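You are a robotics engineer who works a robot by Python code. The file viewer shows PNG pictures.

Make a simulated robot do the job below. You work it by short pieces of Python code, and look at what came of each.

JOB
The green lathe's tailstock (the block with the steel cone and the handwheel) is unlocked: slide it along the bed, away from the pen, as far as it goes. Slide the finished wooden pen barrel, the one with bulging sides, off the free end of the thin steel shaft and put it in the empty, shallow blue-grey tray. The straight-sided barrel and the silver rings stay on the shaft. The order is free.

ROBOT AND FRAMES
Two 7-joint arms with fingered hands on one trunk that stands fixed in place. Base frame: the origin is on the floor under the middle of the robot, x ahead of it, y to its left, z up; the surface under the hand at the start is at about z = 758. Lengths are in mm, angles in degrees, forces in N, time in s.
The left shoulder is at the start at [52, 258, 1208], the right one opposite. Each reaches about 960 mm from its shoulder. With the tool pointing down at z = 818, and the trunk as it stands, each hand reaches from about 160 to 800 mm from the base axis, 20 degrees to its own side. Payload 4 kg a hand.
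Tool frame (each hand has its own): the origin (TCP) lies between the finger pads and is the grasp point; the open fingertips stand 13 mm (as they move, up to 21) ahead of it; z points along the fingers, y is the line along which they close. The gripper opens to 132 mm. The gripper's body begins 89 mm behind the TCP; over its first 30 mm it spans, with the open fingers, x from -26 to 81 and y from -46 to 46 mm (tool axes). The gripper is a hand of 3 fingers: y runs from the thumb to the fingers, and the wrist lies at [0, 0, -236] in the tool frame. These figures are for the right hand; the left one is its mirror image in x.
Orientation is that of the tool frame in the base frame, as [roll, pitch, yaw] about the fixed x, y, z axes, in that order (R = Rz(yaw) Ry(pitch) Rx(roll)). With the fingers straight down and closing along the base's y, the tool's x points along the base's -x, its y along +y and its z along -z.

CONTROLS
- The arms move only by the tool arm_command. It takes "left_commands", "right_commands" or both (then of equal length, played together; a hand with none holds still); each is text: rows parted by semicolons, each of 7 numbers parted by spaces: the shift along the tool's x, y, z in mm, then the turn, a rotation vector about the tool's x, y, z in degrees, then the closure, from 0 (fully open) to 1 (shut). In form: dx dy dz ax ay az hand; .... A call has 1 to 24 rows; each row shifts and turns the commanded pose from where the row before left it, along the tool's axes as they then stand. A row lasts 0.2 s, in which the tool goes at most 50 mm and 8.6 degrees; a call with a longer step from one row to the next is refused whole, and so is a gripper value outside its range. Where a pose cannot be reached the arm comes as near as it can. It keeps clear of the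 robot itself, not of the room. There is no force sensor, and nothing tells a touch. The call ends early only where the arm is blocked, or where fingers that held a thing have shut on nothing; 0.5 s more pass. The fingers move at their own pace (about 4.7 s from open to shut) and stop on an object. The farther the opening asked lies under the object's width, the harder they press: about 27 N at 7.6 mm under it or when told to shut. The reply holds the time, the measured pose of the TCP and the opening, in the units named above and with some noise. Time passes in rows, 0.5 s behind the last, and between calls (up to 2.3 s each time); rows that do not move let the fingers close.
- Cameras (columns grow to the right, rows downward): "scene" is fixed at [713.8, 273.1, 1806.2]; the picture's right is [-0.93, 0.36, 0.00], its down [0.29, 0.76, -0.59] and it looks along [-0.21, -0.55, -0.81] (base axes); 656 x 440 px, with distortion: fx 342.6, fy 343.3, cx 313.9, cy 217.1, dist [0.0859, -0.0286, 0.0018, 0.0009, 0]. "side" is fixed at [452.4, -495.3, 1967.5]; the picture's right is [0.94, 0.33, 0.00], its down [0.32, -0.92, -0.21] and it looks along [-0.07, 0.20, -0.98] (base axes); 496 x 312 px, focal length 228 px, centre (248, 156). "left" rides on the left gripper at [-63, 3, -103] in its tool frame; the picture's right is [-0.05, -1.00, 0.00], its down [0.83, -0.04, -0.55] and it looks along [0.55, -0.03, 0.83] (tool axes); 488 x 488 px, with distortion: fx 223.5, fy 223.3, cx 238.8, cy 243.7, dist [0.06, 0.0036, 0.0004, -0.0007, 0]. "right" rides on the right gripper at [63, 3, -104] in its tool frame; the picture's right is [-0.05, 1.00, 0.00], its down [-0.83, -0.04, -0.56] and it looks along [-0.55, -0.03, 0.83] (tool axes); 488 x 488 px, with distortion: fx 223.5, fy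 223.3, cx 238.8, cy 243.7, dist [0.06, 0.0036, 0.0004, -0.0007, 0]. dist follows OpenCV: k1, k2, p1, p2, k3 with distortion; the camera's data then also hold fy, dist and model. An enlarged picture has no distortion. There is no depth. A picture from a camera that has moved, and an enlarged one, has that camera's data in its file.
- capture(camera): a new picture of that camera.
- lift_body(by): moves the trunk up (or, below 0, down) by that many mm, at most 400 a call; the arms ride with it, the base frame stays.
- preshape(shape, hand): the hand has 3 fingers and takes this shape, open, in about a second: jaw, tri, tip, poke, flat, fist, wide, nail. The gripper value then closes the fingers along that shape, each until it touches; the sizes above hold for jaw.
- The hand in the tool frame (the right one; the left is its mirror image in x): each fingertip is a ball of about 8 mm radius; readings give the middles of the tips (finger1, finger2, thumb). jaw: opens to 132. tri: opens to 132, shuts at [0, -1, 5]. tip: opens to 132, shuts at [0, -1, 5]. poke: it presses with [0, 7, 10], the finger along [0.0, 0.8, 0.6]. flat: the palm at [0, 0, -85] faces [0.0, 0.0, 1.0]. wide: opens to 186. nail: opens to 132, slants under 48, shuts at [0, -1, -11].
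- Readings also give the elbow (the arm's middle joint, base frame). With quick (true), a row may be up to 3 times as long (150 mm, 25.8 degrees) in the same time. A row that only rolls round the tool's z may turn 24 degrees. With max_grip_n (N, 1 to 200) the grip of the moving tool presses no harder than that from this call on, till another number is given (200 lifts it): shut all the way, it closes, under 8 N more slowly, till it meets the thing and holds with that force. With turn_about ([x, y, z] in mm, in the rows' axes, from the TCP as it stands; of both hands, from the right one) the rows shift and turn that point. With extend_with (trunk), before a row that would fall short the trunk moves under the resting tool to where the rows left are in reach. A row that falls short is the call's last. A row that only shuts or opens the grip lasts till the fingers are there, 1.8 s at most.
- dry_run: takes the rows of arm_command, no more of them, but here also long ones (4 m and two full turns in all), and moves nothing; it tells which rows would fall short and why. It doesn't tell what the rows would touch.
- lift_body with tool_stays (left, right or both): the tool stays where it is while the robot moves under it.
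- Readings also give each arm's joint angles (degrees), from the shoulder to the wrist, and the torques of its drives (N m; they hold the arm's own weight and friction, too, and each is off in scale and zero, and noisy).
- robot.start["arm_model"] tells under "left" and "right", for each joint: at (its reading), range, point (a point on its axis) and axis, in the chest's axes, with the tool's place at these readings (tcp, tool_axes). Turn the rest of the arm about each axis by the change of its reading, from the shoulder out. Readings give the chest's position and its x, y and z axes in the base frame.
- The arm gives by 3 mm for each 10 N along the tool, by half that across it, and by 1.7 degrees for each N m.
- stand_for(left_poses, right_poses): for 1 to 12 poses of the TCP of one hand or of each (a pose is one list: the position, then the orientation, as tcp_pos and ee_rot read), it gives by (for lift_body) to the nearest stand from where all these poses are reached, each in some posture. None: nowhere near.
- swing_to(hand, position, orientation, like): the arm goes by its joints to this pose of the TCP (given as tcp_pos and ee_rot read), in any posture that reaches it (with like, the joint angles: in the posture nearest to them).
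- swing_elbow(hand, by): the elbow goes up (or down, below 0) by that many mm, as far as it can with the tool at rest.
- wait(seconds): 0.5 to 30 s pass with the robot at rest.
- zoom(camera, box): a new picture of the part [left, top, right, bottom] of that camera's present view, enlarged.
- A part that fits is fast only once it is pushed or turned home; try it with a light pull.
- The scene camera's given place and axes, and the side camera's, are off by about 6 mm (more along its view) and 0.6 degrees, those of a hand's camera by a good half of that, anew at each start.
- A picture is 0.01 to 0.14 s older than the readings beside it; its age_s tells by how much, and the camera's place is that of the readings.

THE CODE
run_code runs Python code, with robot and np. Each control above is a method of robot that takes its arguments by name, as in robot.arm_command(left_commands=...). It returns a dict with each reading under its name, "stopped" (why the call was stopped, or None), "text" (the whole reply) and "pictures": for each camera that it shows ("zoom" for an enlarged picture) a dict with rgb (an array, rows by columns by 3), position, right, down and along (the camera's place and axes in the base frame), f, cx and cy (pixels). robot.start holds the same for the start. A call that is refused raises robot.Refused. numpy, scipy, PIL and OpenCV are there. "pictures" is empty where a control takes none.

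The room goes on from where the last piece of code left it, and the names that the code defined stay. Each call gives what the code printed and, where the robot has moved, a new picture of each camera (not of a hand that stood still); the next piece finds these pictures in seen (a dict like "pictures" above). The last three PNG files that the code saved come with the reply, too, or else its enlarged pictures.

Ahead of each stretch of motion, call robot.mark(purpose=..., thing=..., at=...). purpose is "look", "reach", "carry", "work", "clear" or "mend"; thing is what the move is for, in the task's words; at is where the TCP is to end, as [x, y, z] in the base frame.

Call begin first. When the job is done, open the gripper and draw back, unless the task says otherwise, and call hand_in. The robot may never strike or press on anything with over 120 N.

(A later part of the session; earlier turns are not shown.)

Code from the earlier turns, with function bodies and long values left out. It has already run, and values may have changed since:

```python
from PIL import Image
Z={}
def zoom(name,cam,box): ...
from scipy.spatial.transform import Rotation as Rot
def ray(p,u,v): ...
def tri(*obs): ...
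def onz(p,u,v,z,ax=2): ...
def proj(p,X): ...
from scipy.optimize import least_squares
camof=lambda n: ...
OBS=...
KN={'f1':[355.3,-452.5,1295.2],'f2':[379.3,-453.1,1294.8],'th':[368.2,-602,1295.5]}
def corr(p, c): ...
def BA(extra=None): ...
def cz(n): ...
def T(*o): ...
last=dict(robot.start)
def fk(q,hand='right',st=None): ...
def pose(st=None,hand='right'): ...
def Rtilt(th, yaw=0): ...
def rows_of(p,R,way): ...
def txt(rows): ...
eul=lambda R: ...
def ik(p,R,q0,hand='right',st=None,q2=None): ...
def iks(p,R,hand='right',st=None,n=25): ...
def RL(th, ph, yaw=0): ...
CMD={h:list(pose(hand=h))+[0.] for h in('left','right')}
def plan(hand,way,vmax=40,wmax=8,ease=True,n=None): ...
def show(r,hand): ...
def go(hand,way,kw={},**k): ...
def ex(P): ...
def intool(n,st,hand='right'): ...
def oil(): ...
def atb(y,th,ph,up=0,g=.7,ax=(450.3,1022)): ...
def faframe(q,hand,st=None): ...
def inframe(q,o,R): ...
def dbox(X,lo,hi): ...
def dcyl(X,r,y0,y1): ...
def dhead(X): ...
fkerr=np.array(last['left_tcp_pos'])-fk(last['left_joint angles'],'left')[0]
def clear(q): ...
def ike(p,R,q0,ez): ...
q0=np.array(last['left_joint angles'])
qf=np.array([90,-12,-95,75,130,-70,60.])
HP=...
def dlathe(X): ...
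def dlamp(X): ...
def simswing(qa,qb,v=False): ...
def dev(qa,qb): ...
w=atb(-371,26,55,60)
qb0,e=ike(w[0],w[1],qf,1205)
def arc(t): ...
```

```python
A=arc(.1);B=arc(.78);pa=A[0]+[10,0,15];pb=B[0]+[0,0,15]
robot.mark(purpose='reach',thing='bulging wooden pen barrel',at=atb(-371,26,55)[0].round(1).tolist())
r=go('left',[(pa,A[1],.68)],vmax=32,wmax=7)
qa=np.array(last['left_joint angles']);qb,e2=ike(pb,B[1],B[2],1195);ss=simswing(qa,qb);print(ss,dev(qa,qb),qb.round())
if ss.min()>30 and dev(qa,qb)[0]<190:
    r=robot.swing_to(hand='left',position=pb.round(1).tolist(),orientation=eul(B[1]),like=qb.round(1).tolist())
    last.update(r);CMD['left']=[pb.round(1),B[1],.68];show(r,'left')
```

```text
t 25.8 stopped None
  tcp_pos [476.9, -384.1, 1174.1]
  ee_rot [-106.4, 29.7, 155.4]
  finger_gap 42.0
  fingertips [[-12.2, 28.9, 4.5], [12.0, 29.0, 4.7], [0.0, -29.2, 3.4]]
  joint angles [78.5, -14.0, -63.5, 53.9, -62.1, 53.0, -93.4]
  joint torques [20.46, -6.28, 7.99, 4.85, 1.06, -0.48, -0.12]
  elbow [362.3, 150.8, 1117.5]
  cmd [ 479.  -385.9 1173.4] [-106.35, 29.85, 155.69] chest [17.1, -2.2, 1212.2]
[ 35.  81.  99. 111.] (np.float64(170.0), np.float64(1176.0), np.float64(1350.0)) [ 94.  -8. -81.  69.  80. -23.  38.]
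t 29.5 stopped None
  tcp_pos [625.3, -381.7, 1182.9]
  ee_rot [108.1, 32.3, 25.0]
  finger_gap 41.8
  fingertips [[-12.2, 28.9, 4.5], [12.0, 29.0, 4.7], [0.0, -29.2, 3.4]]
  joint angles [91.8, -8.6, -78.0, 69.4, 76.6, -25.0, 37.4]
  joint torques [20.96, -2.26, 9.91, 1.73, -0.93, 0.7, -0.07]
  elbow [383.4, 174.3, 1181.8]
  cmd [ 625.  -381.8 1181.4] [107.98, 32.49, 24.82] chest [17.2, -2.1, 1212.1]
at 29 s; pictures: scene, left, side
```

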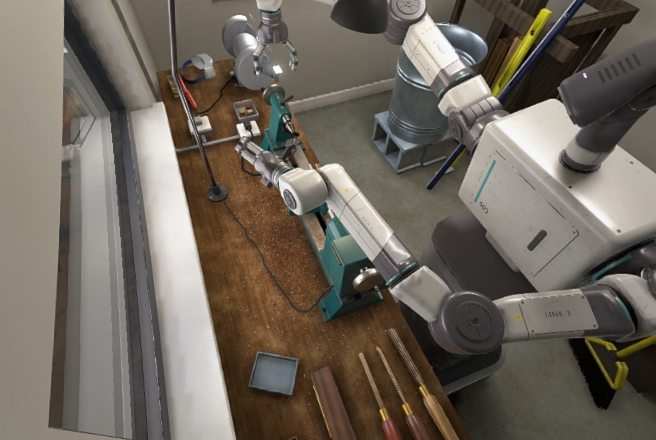

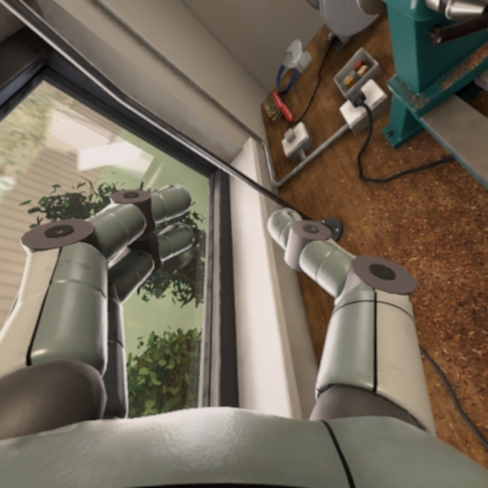

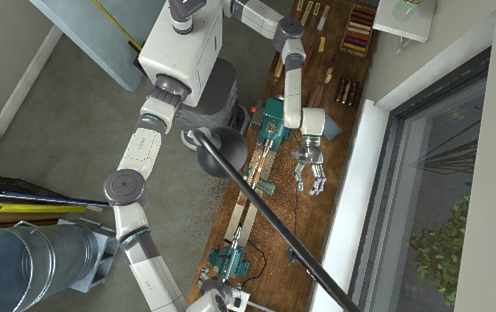

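```python
Rp=Rot.from_euler('xyz',[-139.6,47.4,122.3],degrees=True).as_matrix();pp=np.array([468.2,-365.8,1070.7])
for n,t,o in [('lf1',[-12,28.9,4.6],[('l3',93,115),('r9',169,270)]),('lf2',[12,29,4.6],[('l3',100,209),('r9',193,240)]),('lth',[0,-29.4,3.6],[('l3',349,178),('r9',313,324)])]:
    KN[n]=pp+Rp@t;OBS[n]=o
OBS['bulend']+= [('l3',211,139),('r9',286,122)]
OBS['ring']+= [('l3',199,320)]
OBS['shaftend']=[('l3',214,76),('r9',283,86),('r8',213,229),('s9',326,135)]
OBS['bulin']=[('l3',202,292),('r2',245,253),('d10',271,130)]
OBS['rest2']+=[('l3',256,98),('r9',327,81)]
C,P=BA(ex)
for n in('lf1','lf2','lth'):print(n,(P[n]-KN[n]).round(1))
c=cz('l3')
def rad(u,v):
    o,d=ray(c,u,v);a=(P['bulend']-P['ring']);a/=np.linalg.norm(a);n=np.cross(d,a);return round((P['ring']-o)@n/np.linalg.norm(n),2)
print([rad(*x) for x in [(177,215),(236,218),(175,288),(229,291),(190,138),(232,140),(205,105),(221,106),(175,320),(225,322)]])
```

```text
right [-3.89  0.1  -0.43  0.27  0.11 -0.16]
left [ 2.7   3.15 -3.2  -0.44  0.02  0.19]
scene [-1.01  2.77 -4.85 -0.62  0.31 -0.62]
side [-1.91  1.84 -8.2  -0.05  0.05 -0.21]
A [ 400.8 -821.1  865.8] [0.9 1.5 2.5] [[-0.3, -0.2], [0.7, -0.3]]
B [ 440.  -820.3  865.8] [1.  1.5 2.6] [[0.2, -0.1], [-0.0, 0.3]]
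C [ 464.5 -820.4  865.7] [0.9 1.5 2.5] [[-0.7, 0.6], [0.5, -0.9], [0.7, -0.1]]
D [ 503.8 -820.4  865.8] [1.  1.5 2.5] [[0.2, -0.7], [-0.1, 0.1], [-1.0, 0.1]]
bolt1 [ 360.3 -791.3  775.5] [1.  1.6 3.2] [[0.2, -0.1], [-0.0, 0.3]]
bolt2 [ 543.2 -790.1  775.5] [1.1 1.6 3.1] [[-0.2, 0.4], [0.2, 0.1], [0.7, 0.2]]
oil [ 450.8 -586.5 1044.2] [0.5 0.5 1.3] [[-1.6, -0.7], [-0.5, 0.6], [0.1, 0.4], [-0.1, 0.8]]
hub [ 450.6 -528.8 1066.3] [0.5 0.5 1.1] [[0.2, 0.2], [0.3, 0.3], [-0.3, 0.7], [-0.0, 0.1]]
levtip [ 410.6 -538.9 1070.7] [0.5 0.5 1.1] [[-0.1, -0.2], [0.9, -0.9], [-2.0, -0.9], [-1.5, -0.1]]
ring [ 450.4 -346.1 1021. ] [0.6 0.7 1. ] [[-3.3, 2.6], [0.5, 1.7], [-2.4, -0.8], [0.9, 0.8], [2.1, 0.0]]
hbolt [ 406.5 -197.1  887.8] [1.1 2.5 4.6] [[0.1, -0.1], [0.1, 0.1]]
strend [ 449.5 -285.6 1021.1] [0.8 0.9 1. ] [[-2.4, 0.7], [0.6, 1.6], [0.0, 1.9], [1.7, -1.6]]
bulend [ 450.  -408.3 1020.6] [0.4 0.5 0.9] [[0.8, 0.3], [1.6, 0.8], [-1.3, 2.1], [-0.1, 0.3], [0.9, -0.9], [-1.6, 0.2]]
f1 [ 354.9 -451.6 1294.3] [1.  1.3 1.2] [[-0.3, -0.5]]
f2 [ 378.3 -452.3 1294.4] [1.  1.3 1.1] [[-0.6, -0.3]]
th [ 368.  -602.2 1296. ] [1.  1.4 1.1] [[-0.1, 0.3]]
t1 [764.  -21.2 766.9] [2.  2.1 5.1] [[0.0, 0.1], [-0.3, 0.6]]
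t2 [660.7  40.2 766.8] [1.9 2.1 5.1] [[-0.3, -0.2], [-0.4, -1.5]]
t3 [706.8 120.2 766.9] [2.1 2.4 5.2] [[-0.2, -0.1], [-0.3, -0.8]]
t4 [811.3  57.9 767. ] [2.3 2.3 5.2] [[0.2, 0.1], [0.4, 1.0]]
rest1 [ 432.9 -277.5 1016.1] [0.6 0.9 0.9] [[1.8, -0.1], [3.5, 1.0], [-0.0, -2.0], [-0.6, -0.3]]
rest2 [ 431.5 -433.9 1016.7] [0.5 0.6 0.9] [[2.8, -2.0], [-1.8, -0.1], [-0.9, 0.1], [-0.9, -1.7], [1.0, -4.0]]
rest3 [ 417.2 -436.  1011.5] [0.5 0.6 1. ] [[1.0, -0.4], [-1.0, -1.6], [-0.2, -0.4]]
rest4 [ 419.7 -279.4 1011.6] [0.6 1.1 1. ] [[1.4, -0.0], [-1.5, 0.9], [-0.8, -0.5]]
lf1 [ 497.8 -378.1 1063.2] [0.6 0.7 0.9] [[-0.9, -0.1], [2.2, 0.8]]
lf2 [ 489.9 -364.  1045.7] [0.6 0.7 0.9] [[-0.7, -0.1], [2.1, 0.8]]
lth [ 441.6 -370.4 1080.3] [0.7 0.7 0.9] [[-0.6, 0.1], [1.1, 1.0]]
shaftend [ 450.1 -434.2 1019.5] [0.5 0.7 0.9] [[-0.1, -0.0], [-0.4, -1.8], [0.0, 1.5], [0.6, -0.2]]
bulin [ 450.  -354.4 1020.5] [0.7 0.7 1.4] [[1.4, 1.4], [-3.2, 1.1], [1.3, 0.1]]
lf1 [ 0.5 -1.8 -1.3]
lf2 [ 1.1 -1.4 -1.1]
lth [ 0.8 -1.5 -1.5]
[np.float64(9.61), np.float64(-9.21), np.float64(8.44), np.float64(-7.93), np.float64(7.36), np.float64(-6.84), np.float64(3.06), np.float64(-2.5), np.float64(7.71), np.float64(-7.12)]
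at 29 s; pictures: none, as the robot has not moved
```

```python
AX=(449.5,1022)
w=atb(-370,26,55,24,.73,AX);M=arc(.92)
way=[(M[0],M[1],.7),w]
rows,pts=plan('left',way,vmax=28,wmax=7)
print(robot.dry_run(left_commands=txt(rows))['text'])
q=np.array(last['left_joint angles']);mn=[]
for a in pts:
    q,e=ik(np.array(a[0])-fkerr,a[1],q,'left');X=a[0]+HP[:,:3]@a[1].T
    mn.append([*clear(q)[:2],(dlathe(X)-HP[:,3]).min()])
print(np.round(mn).tolist(),q.round())
if np.min(mn)>8:
    r=go('left',way,vmax=28,wmax=7)
    print(clear(np.array(last['left_joint angles'])))
    zoom('l4','left',[160,150,320,350])
    zoom('r10','right',[200,330,290,420])
    zoom('s12','scene',[270,150,430,320])
```

```text
every row is in reach
left fingertips at the last pose, as now bent (base frame): [[490.0, -377.0, 1040.0], [481.0, -364.0, 1022.0], [432.0, -370.0, 1057.0]]
[[103.0, 131.0, 143.0], [103.0, 132.0, 142.0], [103.0, 132.0, 139.0], [102.0, 131.0, 129.0], [100.0, 128.0, 118.0], [98.0, 124.0, 107.0], [94.0, 118.0, 94.0], [89.0, 110.0, 82.0], [84.0, 102.0, 69.0], [80.0, 95.0, 57.0], [75.0, 85.0, 41.0], [68.0, 74.0, 27.0], [62.0, 65.0, 21.0], [59.0, 61.0, 12.0]] [ 83.  -7. -77.  79. 102. -49.  87.]
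t 32.7 stopped None
  tcp_pos [459.6, -365.9, 1047.3]
  ee_rot [-139.7, 47.5, 121.9]
  finger_gap 37.5
  fingertips [[-12.5, 24.6, 5.3], [12.2, 25.0, 5.0], [0.4, -27.2, 5.2]]
  joint angles [82.9, -6.7, -75.9, 79.0, 100.9, -49.4, 87.7]
  joint torques [19.39, -4.58, 10.38, 2.75, -0.39, 0.5, -0.05]
  elbow [377.6, 188.4, 1134.6]
  cmd [ 460.4 -366.1 1046.4] [-139.62, 47.41, 122.05] chest [17.0, -2.0, 1212.2]
(np.float64(58.5), np.float64(62.0), array([ 461., -173., 1200.]))
l4 (488, 488, 3) {'position': array([ 512.3, -318.2, 1144.2]), 'right': array([-0.8791, -0.0287,  0.4759]), 'down': array([-0.196 ,  0.9318, -0.3057]), 'along': array([-0.4346, -0.362 , -0.8247]), 'f': 551.5, 'cx': 240.9, 'cy': 229.1, 'age_s': 0.114}
r10 (488, 488, 3) {'position': array([ 445.2, -819.8, 1254.1]), 'right': array([-9.986e-01,  5.250e-02,  1.000e-04]), 'down': array([0.0437, 0.8319, 0.5531]), 'along': array([ 0.029 ,  0.5523, -0.8331]), 'f': 1226.6, 'cx': 210.2, 'cy': -457.4, 'age_s': 0.095}
s12 (444, 656, 3) {'position': array([ 713.8,  273.1, 1806.2]), 'right': array([-0.9323,  0.3616,  0.    ]), 'down': array([ 0.2931,  0.7558, -0.5855]), 'along': array([-0.2117, -0.5459, -0.8106]), 'f': 903.0, 'cx': 234.3, 'cy': 175.8, 'age_s': 0.104}
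at 33 s; pictures: scene, left, side, l4.png, r10.png, s12.png
```

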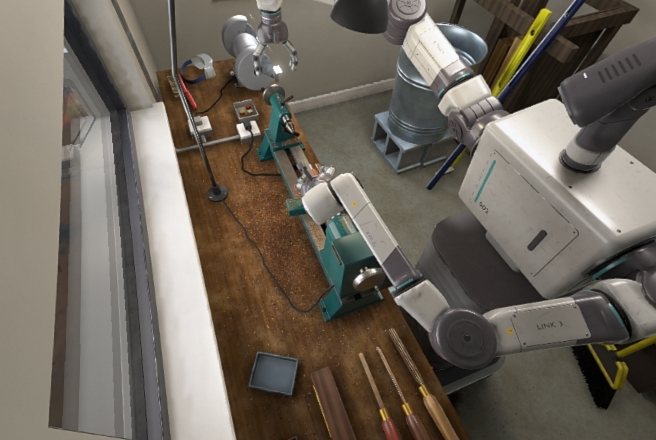

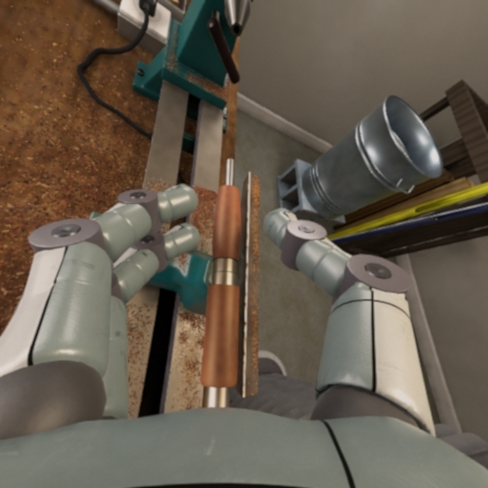

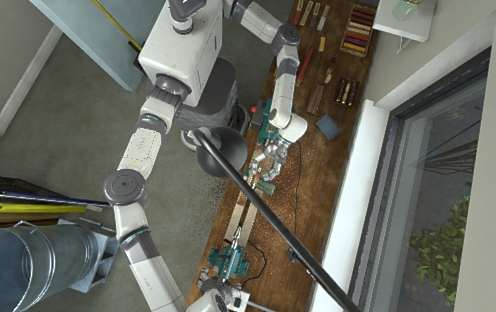

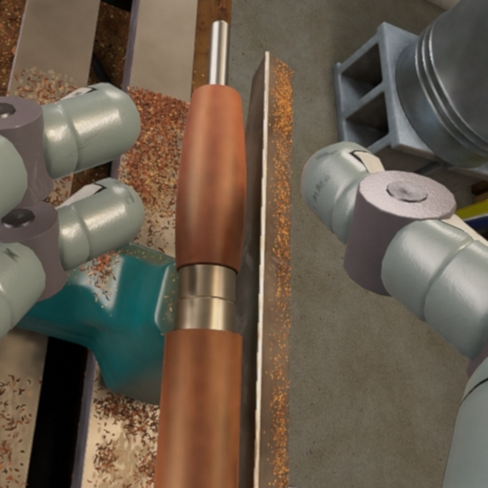

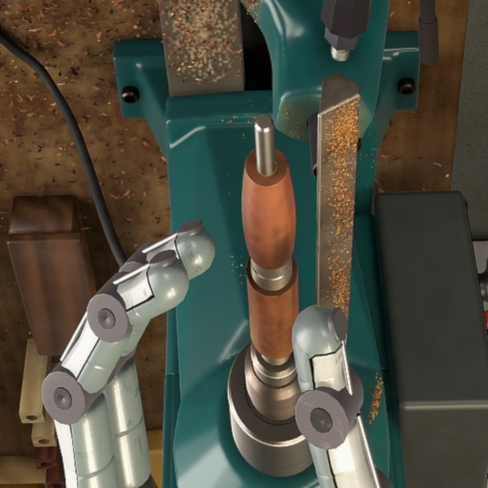

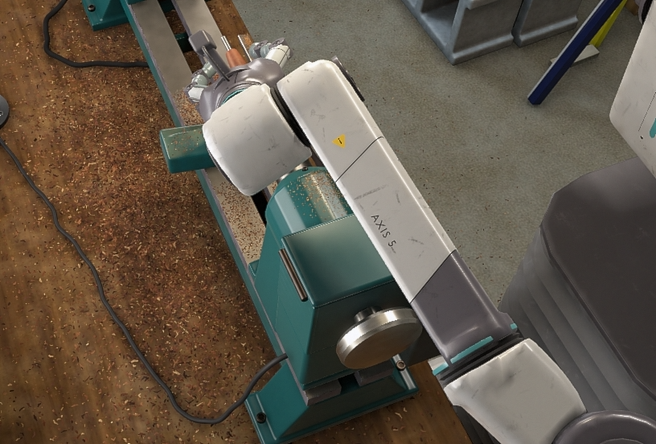

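```python
pm,Rm=pose(hand='left')
for t,o in zip(last['left_fingertips'],[[('l4',108,117),('r10',165,286)],[('l4',114,210),('r10',192,249)],[('l4',337,178),('r10',317,332)]]):
    X,e=T(*o);print(X,e,(X-(pm+Rm@t)).round(1))
print(T(('l4',221,25),('r10',264,122)),T(('l4',217,94),('r10',266,167)),onz(cz('l4'),209,266,1020.6))
slide=[atb(-370,26,55,0,.73,AX),atb(-400,26,55,0,1,AX),atb(-430,25,56,0,1,AX),atb(-445,22,56.5,0,1,AX),atb(-460,12,56.5,0,1,AX),atb(-466,10,56.5,0,1,AX),atb(-460,5,60,25,1,AX)]
print(robot.dry_run(left_commands=txt(rows_of(*CMD['left'][:2],slide)))['text'])
q=np.array(last['left_joint angles']);fkerr=pm-fk(q,'left')[0];print(fkerr)
for a in slide:
    q,e=ik(np.array(a[0])-fkerr,a[1],q,'left');X=a[0]+HP[3:,:3]@a[1].T
    print(q.round(),round(e,1),fk(q,'left')[2][3].round(),*clear(q)[:2],(dlathe(X)-HP[3:,3]).round())
```

```text
[ 487.5 -377.8 1043. ] [1.2, 1.2] [ 2.6 -0.3 -0. ]
[ 479.2 -364.7 1024.2] [1.2, 1.2] [ 2.7 -1.7 -0.6]
[ 436.1 -371.4 1055.4] [1.0, 1.0] [ 2.4 -1.5 -0.8]
(array([ 451.3, -436. , 1019.8]), [1.2, 1.2]) (array([ 451.4, -409.9, 1020.1]), [1.4, 1.4]) [ 453.1 -356.3 1020.6]
every row is in reach
left fingertips at the last pose, as now bent (base frame): [[477.0, -466.0, 1055.0], [475.0, -454.0, 1034.0], [424.0, -460.0, 1049.0]]
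[ 2.1647882  -3.93799835 -2.65238882]
[ 81.  -6. -78.  81. 100. -47.  88.] 0.0 [ 376.  192. 1121.] 39.8 41.8 [17. 23. 20. 28. 40. 36. 29. 30. 18. 27. 81.  5. 16.]
[ 83. -11. -79.  74. 103. -46.  86.] 0.0 [ 371.  161. 1135.] 41.5 45.8 [17. 23. 20. 28. 40. 36. 29. 30. 38. 31. 81. 15. 23.]
[ 83. -17. -79.  67. 102. -45.  84.] 0.0 [ 361.  131. 1137.] 37.4 45.1 [17. 23. 19. 28. 40. 35. 28. 29. 48. 43. 80. 13. 26.]
[ 84. -19. -81.  65. 101. -43.  83.] 0.0 [ 357.  118. 1144.] 39.6 47.9 [17. 23. 17. 28. 40. 35. 27. 28. 47. 51. 80. 12. 25.]
[ 87. -20. -85.  67.  94. -38.  85.] 0.0 [ 356.  111. 1156.] 44.4 55.0 [17. 25. 11. 28. 40. 30. 27. 28. 47. 62. 80. 12. 25.]
[ 88. -21. -86.  66.  93. -37.  85.] 0.0 [ 354.  106. 1159.] 45.3 58.3 [17. 28. 12. 28. 40. 29. 27. 28. 47. 63. 80. 12. 25.]
[ 89. -18. -88.  73.  85. -32.  91.] 0.0 [ 364.  125. 1165.] 51.7 62.8 [ 23.  40.  30.  39.  56.  46.  45.  46.  63.  68. 101.  30.  41.]
at 33 s; pictures: scene, side
```

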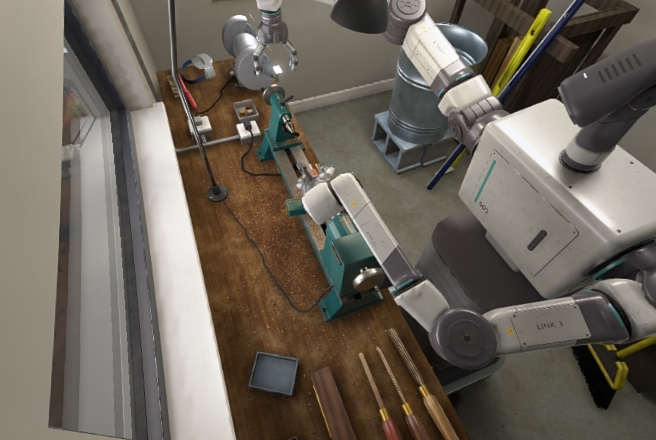

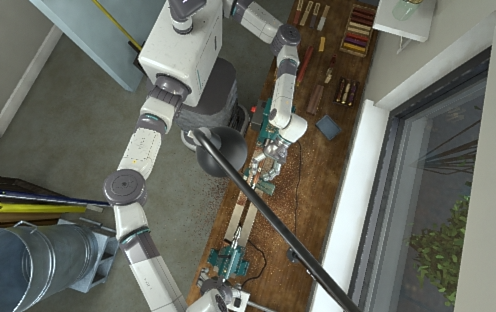

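```python
AX=(449.6,1020.5)
r=go('left',[atb(-371.5,26,54,0,.77,AX)],vmax=10)
p=robot.zoom(camera='right',box=[200,330,290,420])['pictures']['zoom'];Image.fromarray(p['rgb']).save('r11.png');Z['r11']=p
zoom('l5','left',[160,130,320,330])
```

```text
t 33.9 stopped None
  tcp_pos [450.4, -367.5, 1023.3]
  ee_rot [-140.1, 46.8, 121.1]
  finger_gap 30.0
  fingertips [[-12.1, 23.5, 6.7], [12.3, 23.7, 6.4], [0.8, -24.8, 3.9]]
  joint angles [81.9, -6.7, -78.3, 79.5, 101.0, -47.8, 87.1]
  joint torques [19.34, -5.09, 10.01, 2.99, -0.49, 0.67, -0.06]
  elbow [376.0, 189.5, 1126.1]
  cmd [ 450.  -367.7 1023.4] [-140.31, 46.65, 121.11] chest [17.2, -2.2, 1212.3]
l5 (488, 488, 3) {'position': array([ 501.8, -321.3, 1121.9]), 'right': array([-0.8795, -0.0273,  0.4751]), 'down': array([-0.1885,  0.9366, -0.2953]), 'along': array([-0.437 , -0.3493, -0.8288]), 'f': 551.5, 'cx': 240.9, 'cy': 276.6, 'age_s': 0.097}
at 34 s; pictures: scene, left, side, r11.png, l5.png
```

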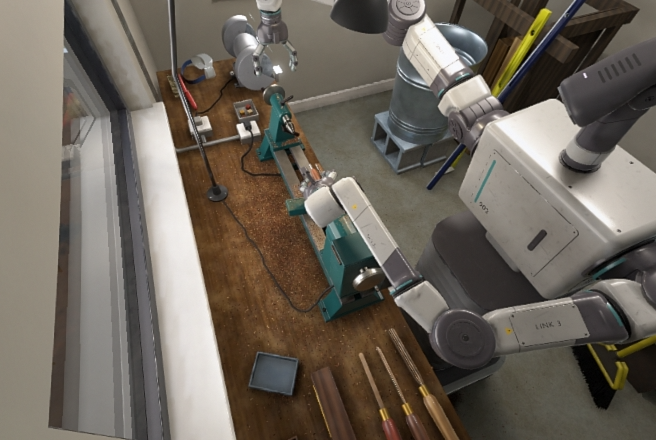

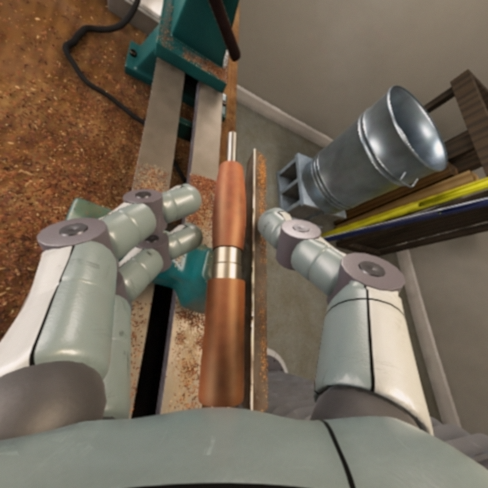

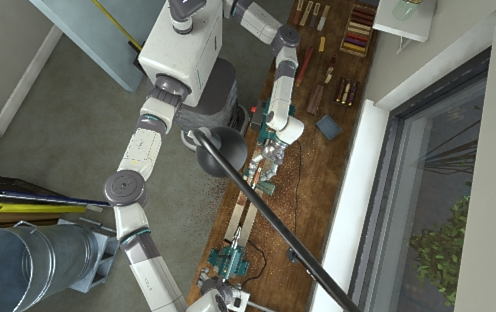

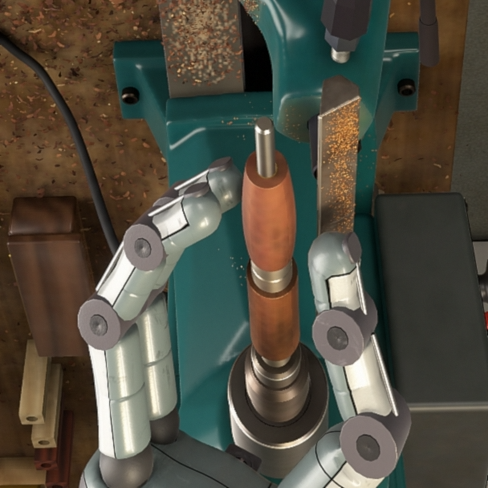

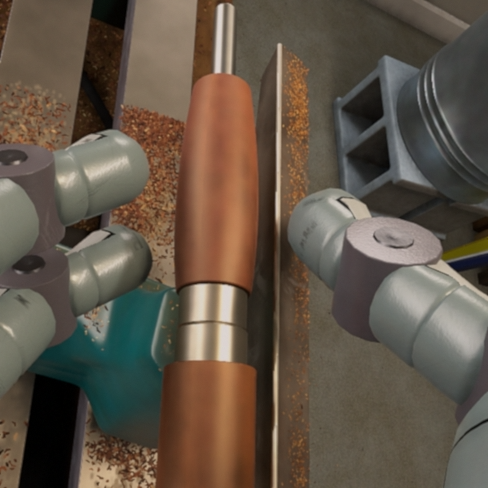

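```python
a,_=T(('l5',224,10),('r11',264,124));b,_=T(('l5',222,85),('r11',266,169));print(a,b,onz(cz('l5'),214,288,b[2]))
n=np.array([np.sin(np.radians(26)),0,np.cos(np.radians(26))]);cdir=np.array([n[2],0,-n[0]]);rel=[]
for o in [[('l5',116,163),('r11',196,212)],[('l5',123,254),('r11',220,187)],[('l5',324,225),('r11',333,258)]]:
    X,e=T(*o);rel.append([(X-b)@cdir,(X-b)@n,X[1]]);print(np.round(rel[-1],1),e)
if abs(np.mean(rel,0)[1])<1.6:
    r=robot.arm_command(left_commands='0 0 0 0 0 0 1; 0 0 0 0 0 0 1',max_grip_n=10);last.update(r);CMD['left'][2]=1;show(r,'left')
    zoom('r12','right',[200,330,290,420]);zoom('l6','left',[160,130,320,330])
```

```text
[ 451.1 -435.6 1020.1] [ 451.  -410.4 1021. ] [ 451.9 -356.1 1021. ]
[  23.     9.6 -380.9] [0.1, 0.1]
[  23.    -8.8 -367. ] [0.2, 0.2]
[ -24.8    0.  -372.5] [0.9, 0.9]
t 35.8 stopped None
  tcp_pos [450.1, -367.6, 1023.5]
  ee_rot [-140.1, 46.8, 121.1]
  finger_gap 13.4
  fingertips [[-11.5, 13.1, 5.1], [11.9, 13.2, 5.3], [0.0, -15.1, 2.5]]
  joint angles [81.9, -6.7, -78.3, 79.5, 101.0, -47.7, 87.1]
  joint torques [19.57, -5.14, 10.09, 2.88, -0.37, 0.53, -0.04]
  elbow [376.0, 189.5, 1126.1]
  cmd [ 450.  -367.7 1023.4] [-140.31, 46.65, 121.11] chest [17.0, -2.1, 1212.4]
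r12 (488, 488, 3) {'position': array([ 445.2, -819.3, 1254.8]), 'right': array([-0.9986,  0.0526,  0.0011]), 'down': array([0.0445, 0.833 , 0.5516]), 'along': array([ 0.0281,  0.5509, -0.8341]), 'f': 1226.6, 'cx': 210.2, 'cy': -457.4, 'age_s': 0.111}
l6 (488, 488, 3) {'position': array([ 501.5, -321.3, 1122.1]), 'right': array([-0.8796, -0.0272,  0.4749]), 'down': array([-0.1886,  0.9365, -0.2957]), 'along': array([-0.4367, -0.3497, -0.8288]), 'f': 551.5, 'cx': 240.9, 'cy': 276.6, 'age_s': 0.097}
at 36 s; pictures: scene, left, side, r12.png, l6.png
```

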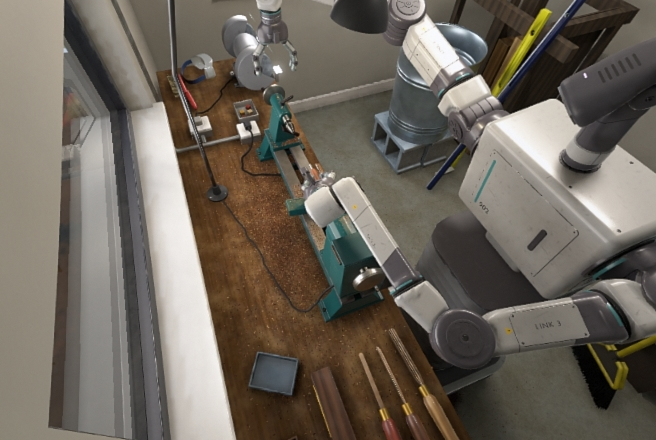

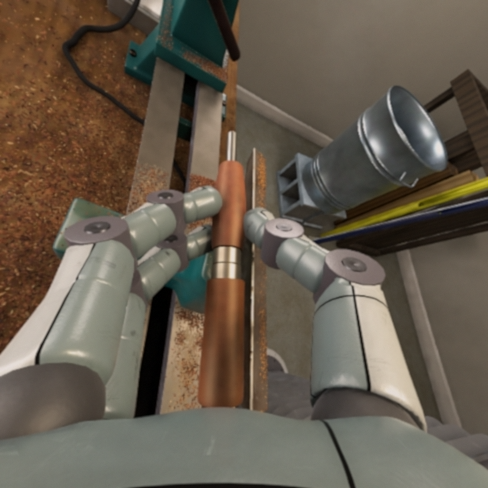

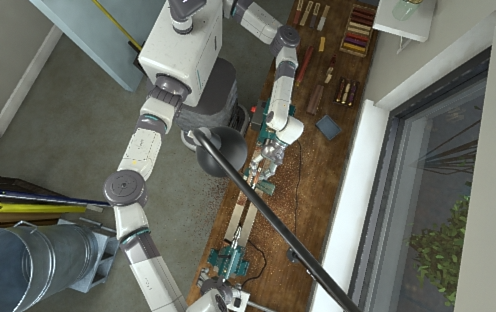

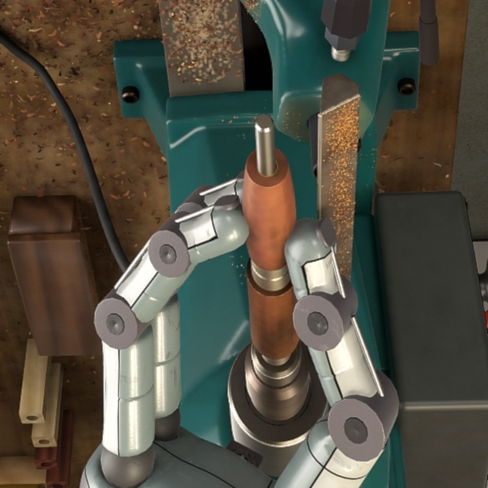

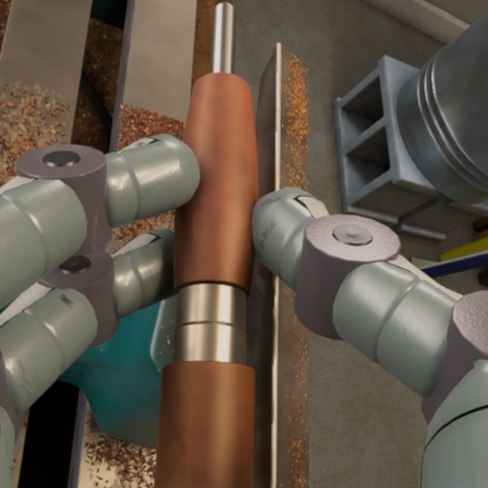

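```python
robot.mark(purpose='work',thing='bulging wooden pen barrel',at=atb(-462,12,55.5,0,1,AX)[0].round(1).tolist())
r=go('left',[atb(-428,25,55,0,1,AX)],vmax=8)
print(clear(np.array(last['left_joint angles'])))
zoom('r13','right',[200,315,290,405]);zoom('l7','left',[140,150,330,420])
```

```text
t 38.2 stopped None
  tcp_pos [450.3, -423.9, 1022.9]
  ee_rot [-141.2, 47.7, 120.8]
  finger_gap 12.8
  fingertips [[-12.4, 11.9, 5.8], [11.9, 13.2, 5.3], [-0.1, -13.4, 3.4]]
  joint angles [82.1, -17.3, -77.3, 66.6, 99.9, -47.9, 83.7]
  joint torques [19.64, -5.84, 9.13, 3.67, -0.52, 0.89, -0.01]
  elbow [355.4, 130.9, 1136.0]
  cmd [ 450.  -424.1 1023.3] [-140.89, 47.94, 121.11] chest [16.9, -2.3, 1212.3]
(np.float64(35.3), np.float64(48.6), array([ 451., -235., 1180.]))
r13 (488, 488, 3) {'position': array([ 445.2, -819.2, 1254.9]), 'right': array([-0.9986,  0.0526,  0.0011]), 'down': array([0.0445, 0.8331, 0.5514]), 'along': array([ 0.0281,  0.5507, -0.8343]), 'f': 1222.3, 'cx': 210.4, 'cy': -377.6, 'age_s': 0.11}
l7 (488, 488, 3) {'position': array([ 498.8, -376.7, 1121.7]), 'right': array([-0.888 , -0.0288,  0.4588]), 'down': array([-0.188 ,  0.9336, -0.3051]), 'along': array([-0.4195, -0.3573, -0.8344]), 'f': 414.6, 'cx': 250.6, 'cy': 172.1, 'age_s': 0.096}
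at 38 s; pictures: scene, left, side, r13.png, l7.png
```

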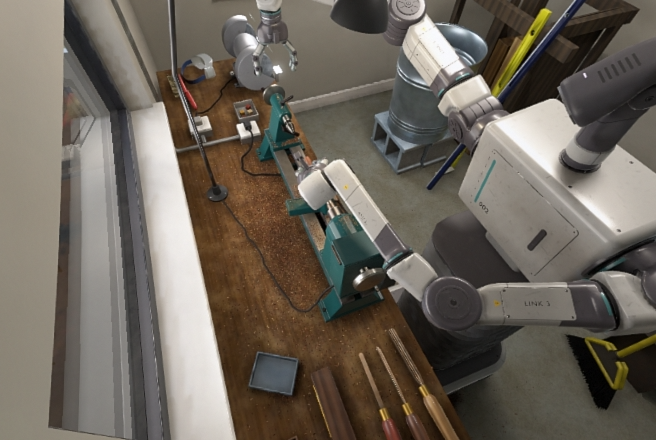

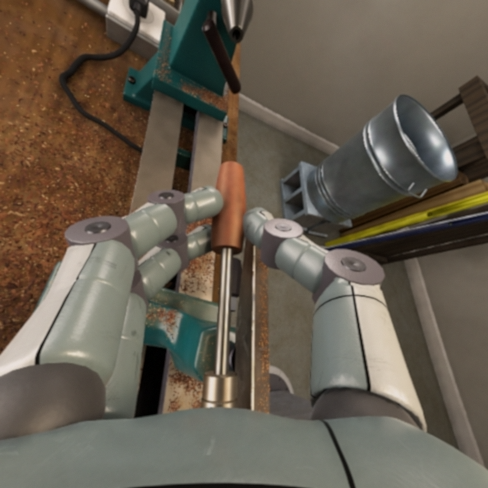

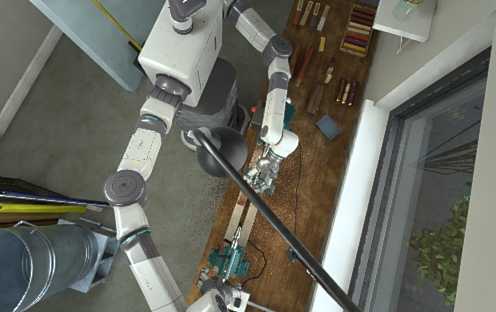

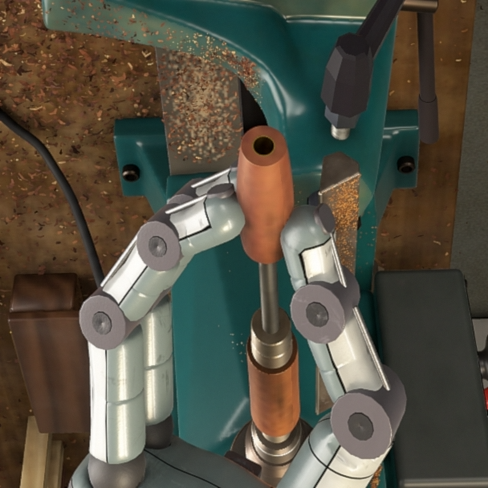

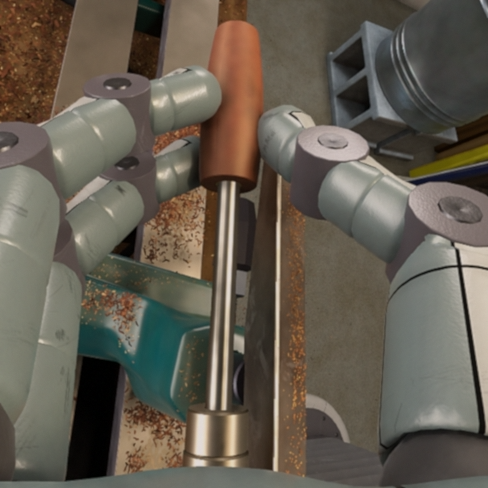

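```python
way=[atb(-444,22,55.5,0,1,AX),atb(-459.5,16,55.5,0,1,AX)]
rows,pts=plan('left',way,vmax=5,wmax=2.5)
t=robot.dry_run(left_commands=txt(rows))['text'];print(t)
if t.startswith('every'):
    r=go('left',way,vmax=5,wmax=2.5)
    print(clear(np.array(last['left_joint angles'])))
    zoom('r14','right',[200,305,290,395]);zoom('l8','left',[140,140,330,360])
```

```text
every row is in reach
left fingertips at the last pose, as now bent (base frame): [[463.0, -467.0, 1027.0], [459.0, -453.0, 1007.0], [436.0, -458.0, 1025.0]]
t 40.5 stopped None
  tcp_pos [450.4, -456.4, 1022.8]
  ee_rot [-153.6, 52.5, 111.3]
  finger_gap 11.9
  fingertips [[-12.1, 10.5, 3.9], [11.4, 11.1, 3.6], [-0.2, -12.8, 3.9]]
  joint angles [84.6, -21.8, -81.3, 63.4, 95.0, -42.7, 82.8]
  joint torques [18.73, -5.8, 9.26, 2.52, -0.47, 0.56, -0.11]
  elbow [348.9, 102.8, 1146.7]
  cmd [ 449.5 -455.6 1023.3] [-153.15, 52.39, 111.85] chest [16.6, -5.3, 1212.5]
(np.float64(38.9), np.float64(59.9), array([ 425., -269., 1176.]))
r14 (488, 488, 3) {'position': array([ 445.2, -819.3, 1254.9]), 'right': array([-0.9986,  0.0526,  0.001 ]), 'down': array([0.0445, 0.8331, 0.5514]), 'along': array([ 0.0281,  0.5507, -0.8342]), 'f': 1220.2, 'cx': 210.4, 'cy': -324.7, 'age_s': 0.093}
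l8 (488, 488, 3) {'position': array([ 480. , -407.6, 1128.3]), 'right': array([-0.9493, -0.0253,  0.3134]), 'down': array([-0.1381,  0.9289, -0.3435]), 'along': array([-0.2825, -0.3693, -0.8853]), 'f': 502.6, 'cx': 252.0, 'cy': 230.4, 'age_s': 0.112}
at 40 s; pictures: scene, left, side, r14.png, l8.png
```

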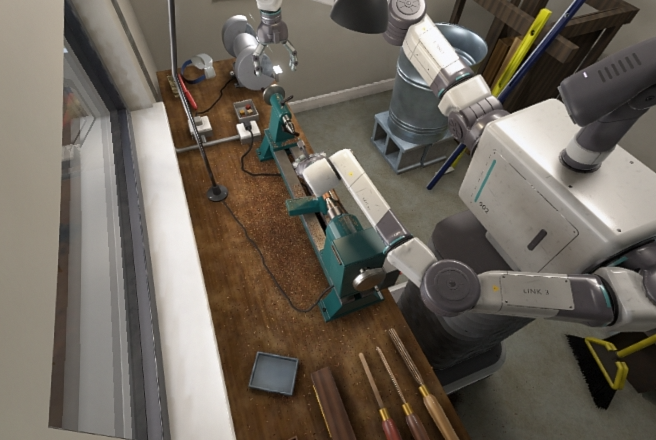

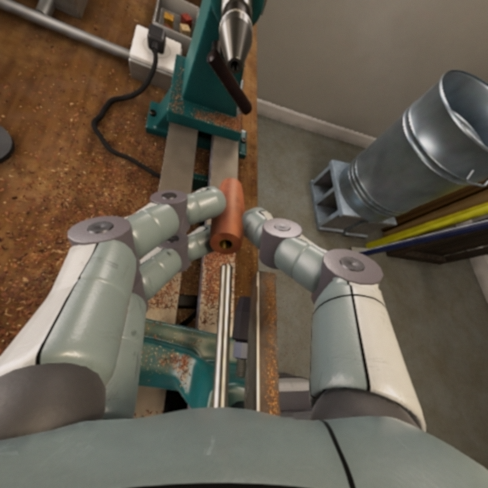

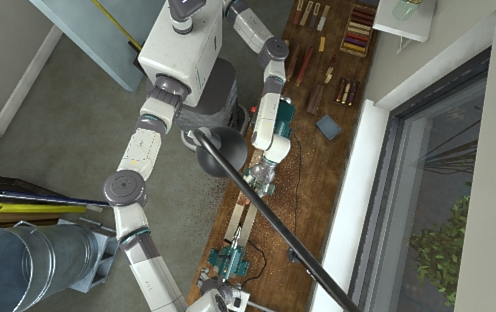

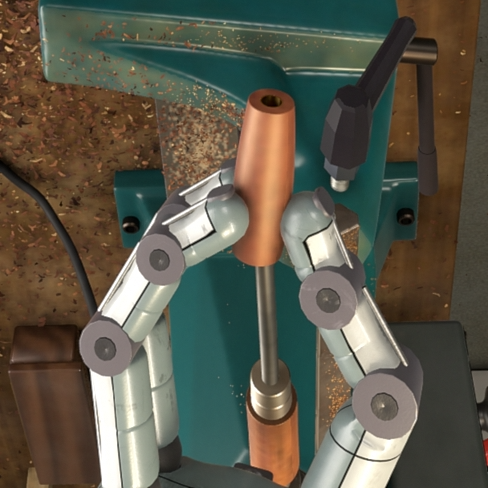

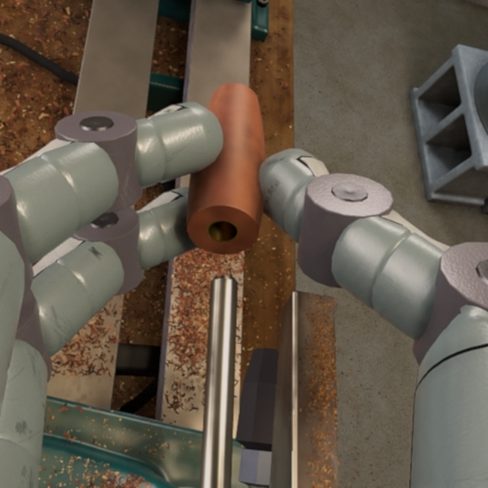

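```python
pm,Rm=pose(hand='left')
def circ(c,a,r):
    u=np.cross(a,[1,0,0]);u/=np.linalg.norm(u);v=np.cross(a,u);t=np.linspace(0,2*np.pi,40)
    return c+r*(np.outer(np.cos(t),u)+np.outer(np.sin(t),v))
def res(x):
    n_,f_=x[:3],x[3:];a=(f_-n_)/np.linalg.norm(f_-n_)
    e1=proj(cz('l8'),circ(f_,a,7.1));e2=proj(cz('r14'),circ(n_,a,8.1))
    return np.r_[proj(cz('l8'),n_)[0]-[222.5,231],proj(cz('r14'),f_)[0]-[272,101],e1[:,1].min()-84,e1[:,0].mean()-234,e2[:,1].max()-266,e2[:,0].mean()-257,(np.linalg.norm(f_-n_)-54)*3]
s=least_squares(res,[450,-446,1028,450,-492,1003]);print(s.x.round(1),s.fun.round(1))
tips=[T(*o)[0] for o in [[('l8',190,137),('r14',225,216)],[('l8',293,184),('r14',307,217)]]]
off=np.mean([tips[0]-(pm+Rm@last['left_fingertips'][0]),tips[1]-(pm+Rm@last['left_fingertips'][2])],0);print(off)
BN=Rm.T@(s.x[:3]-off-pm);BF=Rm.T@(s.x[3:]-off-pm);print('barrel in tool',BN.round(1),BF.round(1))
for o in [[('l8',96,124),('r14',159,259)],[('l8',350,192),('r14',326,298)]]: print('knuckle',(Rm.T@(T(*o)[0]-off-pm)).round(1))
TC=np.mean([P[k] for k in('t1','t2','t3','t4')],0);print(TC)
def RP(psi,beta,roll=0): return RL(0,90-beta,psi+90)@Rot.from_euler('z',roll,degrees=True).as_matrix()
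q0=np.array(last['left_joint angles']);fkerr=pm-fk(q0,'left')[0]
for psi in (-45,-70,-95,-120):
    Rt=RP(psi,40);pt=np.array([TC[0],TC[1],850])-25*Rt[:,2]*[1,1,0]
    way=[(CMD['left'][0]+[14,6,40],CMD['left'][1],1),([560,-380,1100],RP(-88,35),1),([680,-170,1040],RP((psi-88)/2,38),1),([pt[0],pt[1]-30,910],Rt,1),(pt,Rt,1),(pt-[0,0,62],Rt,1)]
    rows,pts=plan('left',way,vmax=38,wmax=6);q=q0.copy();print(psi,len(rows))
    for a in pts[::2]+[pts[-1]]:
        q,e=ik(np.array(a[0])-fkerr,a[1],q,'left');f=fk(q,'left')[2]
        print('  ',np.round(a[0]),q.round(),round(e,1),f[3].round(),f[5].round(),*clear(q))
```

```text
[ 451.6 -445.4 1025.4  445.  -494.9 1005.7] [-1.2  0.1  1.1 -0.6 -0.5 -0.9  0.9  1.6 -0.9]
[-2.14399635 -1.10364211  0.23617031]
barrel in tool [  4.3   2.6 -11.8] [-6.7  1.6 40.7]
knuckle [-20.1  29.1 -10.4]
knuckle [ -9.6 -23.5 -15.4]
[735.70583914  49.26881833 766.89345248]
-45 23
   [ 453. -455. 1038.] [ 86. -22. -80.  64.  96. -44.  84.] 0.0 [ 352.  102. 1154.] [ 486. -259. 1170.] 48.6 70.1 [ 429. -264. 1190.]
   [ 486. -437. 1079.] [ 90. -20. -78.  64.  96. -46.  82.] 0.0 [ 361.  113. 1177.] [ 507. -241. 1215.] 81.8 110.6 [ 449. -248. 1231.]
   [ 550. -390. 1099.] [ 93. -13. -77.  66.  93. -47.  77.] 0.0 [ 376.  147. 1190.] [ 545. -195. 1238.] 104.4 135.3 [ 486. -207. 1249.]
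   [ 596. -336. 1095.] [ 93.  -6. -79.  72.  90. -45.  81.] 0.0 [ 387.  192. 1189.] [ 568. -144. 1236.] 108.4 123.7 [ 509. -159. 1241.]
   [ 636. -272. 1077.] [ 92.   3. -81.  78.  86. -44.  86.] 0.0 [ 392.  243. 1181.] [ 588.  -86. 1222.] 100.9 104.8 [ 529. -105. 1222.]
   [ 668. -205. 1054.] [ 90.  12. -83.  84.  81. -43.  92.] 0.0 [ 389.  293. 1171.] [ 600.  -27. 1201.] 85.4 81.3 [ 542.  -49. 1196.]
   [ 689. -140. 1027.] [ 88.  20. -84.  89.  75. -41.  98.] 0.0 [ 379.  340. 1158.] [ 602.   27. 1177.] 72.2 66.2 [ 546.    2. 1167.]
   [706. -72. 993.] [ 84.  27. -85.  93.  68. -39. 104.] 0.0 [ 361.  383. 1142.] [ 602.   84. 1145.] 84.0 78.0 [ 548.   56. 1130.]
   [718.  -8. 951.] [ 80.  34. -85.  95.  61. -37. 109.] 0.0 [ 340.  417. 1121.] [ 599.  134. 1104.] 96.2 90.2 [ 546.  104. 1085.]
   [722.  41. 900.] [ 74.  37. -85.  95.  52. -34. 114.] 0.0 [ 318.  437. 1097.] [ 590.  170. 1055.] 118.0 112.0 [ 540.  139. 1031.]
   [722.  63. 830.] [ 69.  37. -87.  90.  50. -27. 111.] 0.0 [ 307.  436. 1072.] [590. 192. 985.] 142.6 136.6 [540. 159. 963.]
   [722.  63. 788.] [ 65.  35. -88.  85.  48. -23. 111.] 0.0 [ 305.  423. 1053.] [590. 192. 943.] 153.4 147.4 [541. 158. 922.]
   [722.  63. 788.] [ 65.  35. -88.  85.  48. -23. 111.] 0.0 [ 305.  423. 1053.] [590. 192. 943.] 153.4 147.4 [541. 158. 922.]
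-70 23
   [ 453. -455. 1038.] [ 86. -22. -80.  64.  96. -44.  84.] 0.0 [ 352.  102. 1154.] [ 486. -259. 1170.] 48.6 70.1 [ 429. -264. 1190.]
   [ 486. -437. 1080.] [ 90. -19. -78.  64.  96. -46.  82.] 0.0 [ 361.  113. 1177.] [ 507. -241. 1215.] 82.0 110.9 [ 449. -248. 1231.]
   [ 551. -389. 1099.] [ 93. -13. -77.  66.  93. -47.  77.] 0.0 [ 376.  148. 1190.] [ 545. -194. 1238.] 104.5 135.2 [ 486. -206. 1249.]
   [ 596. -335. 1095.] [ 92.  -6. -77.  69.  93. -48.  74.] 0.0 [ 386.  187. 1187.] [ 579. -142. 1236.] 110.5 128.1 [ 521. -158. 1247.]
   [ 636. -270. 1077.] [ 91.   1. -77.  73.  94. -49.  72.] 0.0 [ 391.  233. 1177.] [ 610.  -80. 1221.] 109.2 121.2 [ 553. -101. 1234.]
   [ 668. -202. 1053.] [ 88.   9. -76.  76.  95. -49.  69.] 0.0 [ 390.  279. 1164.] [ 633.  -17. 1200.] 110.9 111.8 [ 579.  -42. 1215.]
   [ 691. -138. 1027.] [ 86.  17. -76.  79.  96. -49.  67.] 0.0 [ 382.  322. 1152.] [ 647.   45. 1177.] 120.4 114.4 [ 596.   15. 1193.]
   [710. -69. 993.] [ 83.  23. -76.  80.  97. -49.  63.] 0.0 [ 368.  362. 1137.] [ 659.  110. 1145.] 144.8 138.8 [ 612.   76. 1165.]
   [725.  -4. 951.] [ 79.  29. -75.  80.  98. -48.  57.] 0.0 [ 352.  393. 1121.] [ 666.  170. 1105.] 175.8 169.8 [ 624.  131. 1128.]
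   [729.  45. 900.] [ 75.  33. -75.  79.  99. -46.  52.] 0.0 [ 336.  412. 1103.] [ 664.  216. 1056.] 195.2 189.2 [ 628.  173. 1083.]
   [729.  67. 830.] [ 69.  31. -74.  72. 102. -44.  42.] 0.0 [ 328.  404. 1074.] [664. 239. 985.] 210.7 204.7 [ 637.  193. 1019.]
   [729.  67. 788.] [ 67.  28. -73.  66. 103. -43.  37.] 0.0 [ 327.  388. 1057.] [664. 239. 943.] 216.0 210.1 [642. 193. 980.]
   [729.  67. 788.] [ 67.  28. -73.  66. 103. -43.  37.] 0.0 [ 327.  388. 1057.] [664. 239. 943.] 216.0 210.1 [642. 193. 980.]
-95 23
   [ 453. -455. 1038.] [ 86. -22. -80.  64.  96. -44.  84.] 0.0 [ 352.  102. 1154.] [ 486. -259. 1170.] 48.7 70.2 [ 429. -264. 1190.]
   [ 487. -437. 1080.] [ 90. -19. -78.  64.  95. -46.  82.] 0.0 [ 361.  113. 1178.] [ 507. -241. 1215.] 82.1 111.0 [ 449. -248. 1231.]
   [ 551. -389. 1099.] [ 93. -13. -77.  66.  93. -47.  77.] 0.0 [ 376.  148. 1190.] [ 545. -194. 1238.] 104.6 135.2 [ 486. -206. 1249.]
   [ 596. -334. 1094.] [ 92.  -7. -75.  66.  96. -50.  68.] 0.0 [ 385.  181. 1185.] [ 589. -141. 1236.] 111.9 133.1 [ 533. -158. 1252.]
   [ 636. -269. 1077.] [ 90.  -1. -72.  66. 100. -55.  59.] 0.0 [ 390.  217. 1173.] [ 632.  -78. 1221.] 115.9 138.7 [ 580.  -99. 1245.]
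   [ 668. -201. 1052.] [ 87.   4. -70.  65. 104. -60.  50.] 0.0 [ 390.  251. 1160.] [ 667.  -13. 1200.] 131.2 145.2 [ 620.  -38. 1229.]
   [ 692. -136. 1026.] [ 85.   9. -68.  62. 106. -64.  42.] 0.0 [ 388.  279. 1149.] [ 695.   50. 1176.] 158.9 164.4 [ 654.   21. 1211.]
   [715. -68. 993.] [ 83.  12. -66.  57. 109. -69.  32.] 0.0 [ 383.  300. 1139.] [ 721.  117. 1145.] 196.5 201.7 [ 688.   83. 1184.]
   [732.  -4. 951.] [ 81.  14. -64.  49. 110. -74.  22.] 0.0 [ 380.  308. 1130.] [ 741.  179. 1105.] 226.3 245.9 [ 718.  142. 1148.]
   [737.  46. 901.] [ 79.  13. -63.  39. 110. -77.  12.] 0.0 [ 378.  303. 1119.] [ 749.  227. 1056.] 244.0 277.3 [ 737.  186. 1101.]
   [737.  68. 830.] [ 76.   3. -42.  20.  90. -81.  -2.] 4.2 [ 377.  253. 1105.] [744. 250. 987.] 220.9 288.8 [ 746.  206. 1033.]
   [737.  68. 788.] [ 72.   3. -42.  20.  90. -77.  -4.] 14.0 [ 371.  252. 1087.] [730. 248. 949.] 217.1 280.4 [735. 205. 995.]
   [737.  68. 788.] [ 72.   3. -42.  20.  90. -77.  -4.] 14.0 [ 371.  252. 1087.] [730. 248. 949.] 217.1 280.4 [735. 205. 995.]
-120 23
   [ 453. -455. 1038.] [ 86. -22. -80.  64.  96. -44.  84.] 0.0 [ 352.  102. 1154.] [ 486. -259. 1170.] 48.7 70.2 [ 429. -264. 1190.]
   [ 487. -437. 1080.] [ 90. -19. -78.  64.  95. -46.  82.] 0.0 [ 361.  113. 1178.] [ 507. -241. 1215.] 82.1 111.0 [ 449. -248. 1231.]
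   [ 551. -389. 1099.] [ 93. -13. -77.  66.  93. -47.  77.] 0.0 [ 376.  148. 1190.] [ 545. -194. 1238.] 104.6 135.2 [ 486. -206. 1249.]
   [ 596. -334. 1094.] [ 91.  -9. -73.  63.  99. -54.  62.] 0.0 [ 382.  172. 1183.] [ 599. -141. 1236.] 112.8 138.5 [ 545. -158. 1257.]
   [ 635. -269. 1077.] [ 89.  -6. -68.  57. 105. -63.  47.] 0.0 [ 386.  193. 1175.] [ 653.  -79. 1221.] 120.6 156.6 [ 606. -101. 1253.]
   [ 667. -201. 1052.] [ 89.  -4. -64.  48. 108. -72.  33.] 0.0 [ 388.  205. 1172.] [ 701.  -17. 1200.] 140.8 179.6 [ 663.  -43. 1240.]
   [ 694. -137. 1026.] [ 91.  -7. -60.  29. 109. -83.  17.] 0.0 [ 386.  186. 1186.] [ 742.   42. 1176.] 159.4 215.0 [ 717.    9. 1222.]
   [720. -69. 993.] [ 88.  -8. -41.  20.  90. -92.   5.] 15.5 [ 385.  186. 1180.] [ 761.  109. 1147.] 165.7 243.0 [ 744.   71. 1193.]
   [739.  -6. 951.] [ 86.  -3. -43.  20.  90. -93.  -4.] 34.9 [ 388.  214. 1164.] [ 767.  167. 1113.] 189.8 267.1 [ 755.  126. 1159.]
   [745.  43. 901.] [ 83.   0. -45.  20.  90. -94. -11.] 49.3 [ 387.  233. 1145.] [ 764.  209. 1073.] 206.0 283.4 [ 757.  164. 1117.]
   [745.  66. 830.] [ 78.   2. -47.  20.  90. -89. -16.] 59.8 [ 381.  243. 1116.] [ 750.  229. 1011.] 208.8 277.0 [ 748.  182. 1054.]
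   [745.  66. 788.] [ 75.   2. -49.  20.  90. -85. -18.] 68.5 [ 375.  242. 1099.] [739. 228. 976.] 203.9 267.3 [ 739.  180. 1018.]
   [745.  66. 788.] [ 75.   2. -49.  20.  90. -85. -18.] 68.5 [ 375.  242. 1099.] [739. 228. 976.] 203.9 267.3 [ 739.  180. 1018.]
at 40 s; pictures: none, as the robot has not moved
```

```python
psi=-55;Rt=RP(psi,40);hd=np.array([np.cos(np.radians(psi)),np.sin(np.radians(psi)),0]);lat=np.array([-hd[1],hd[0],0])
pt=np.array([TC[0],TC[1],845])-8*hd-7*lat
way=[(CMD['left'][0]+[14,4,40],CMD['left'][1],1),([560,-380,1100],RP(-88,35),1),([680,-170,1040],RP((psi-88)/2,38),1),([pt[0],pt[1]-30,910],Rt,1),(pt,Rt,1)]
rows,pts=plan('left',way,vmax=36,wmax=6);print(len(rows))
t=robot.dry_run(left_commands=txt(rows))['text'];print(t)
if t.startswith('every'):
    robot.mark(purpose='carry',thing='bulging wooden pen barrel to the blue-grey tray',at=[round(pt[0]),round(pt[1]),785])
    r=go('left',way,vmax=36,wmax=6)
    zoom('l9','left',[130,140,350,400]);zoom('s13','scene',[230,330,320,420]);zoom('d12','side',[288,98,371,150])
```

```text
23
every row is in reach
left fingertips at the last pose, as now bent (base frame): [[741.0, 49.0, 852.0], [733.0, 62.0, 833.0], [716.0, 41.0, 842.0]]
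t 45.4 stopped None
  tcp_pos [725.2, 52.6, 845.0]
  ee_rot [-179.9, 50.0, 125.2]
  finger_gap 11.8
  fingertips [[-12.7, 10.9, 5.3], [12.0, 12.2, 5.2], [0.0, -14.5, 3.4]]
  joint angles [73.2, 35.4, -86.6, 86.3, 75.2, -28.2, 84.5]
  joint torques [21.19, -0.14, 10.19, 2.44, -0.92, 0.62, 0.05]
  elbow [322.9, 428.3, 1093.5]
  cmd [725.4  51.8 845. ] [180.0, 50.0, 125.0] chest [16.6, -1.0, 1212.8]
l9 (488, 488, 3) {'position': array([706.6,  85.2, 959.4]), 'right': array([-0.7976, -0.6018,  0.0413]), 'down': array([-0.5875,  0.7595, -0.279 ]), 'along': array([ 0.1366, -0.2467, -0.9594]), 'f': 428.6, 'cx': 241.5, 'cy': 196.5, 'age_s': 0.094}
s13 (444, 656, 3) {'position': array([ 713.8,  273.1, 1806.2]), 'right': array([-0.9323,  0.3616,  0.    ]), 'down': array([ 0.2931,  0.7558, -0.5855]), 'along': array([-0.2117, -0.5459, -0.8106]), 'f': 1771.0, 'cx': 526.5, 'cy': -574.1, 'age_s': 0.117}
d12 (312, 496, 3) {'position': array([ 452.4, -495.3, 1967.5]), 'right': array([0.945 , 0.3269, 0.    ]), 'down': array([ 0.3196, -0.9238, -0.2108]), 'along': array([-0.0689,  0.1992, -0.9775]), 'f': 1363.1, 'cx': -239.0, 'cy': 347.2, 'age_s': 0.107}
at 45 s; pictures: scene, left, side, l9.png, s13.png, d12.png
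```

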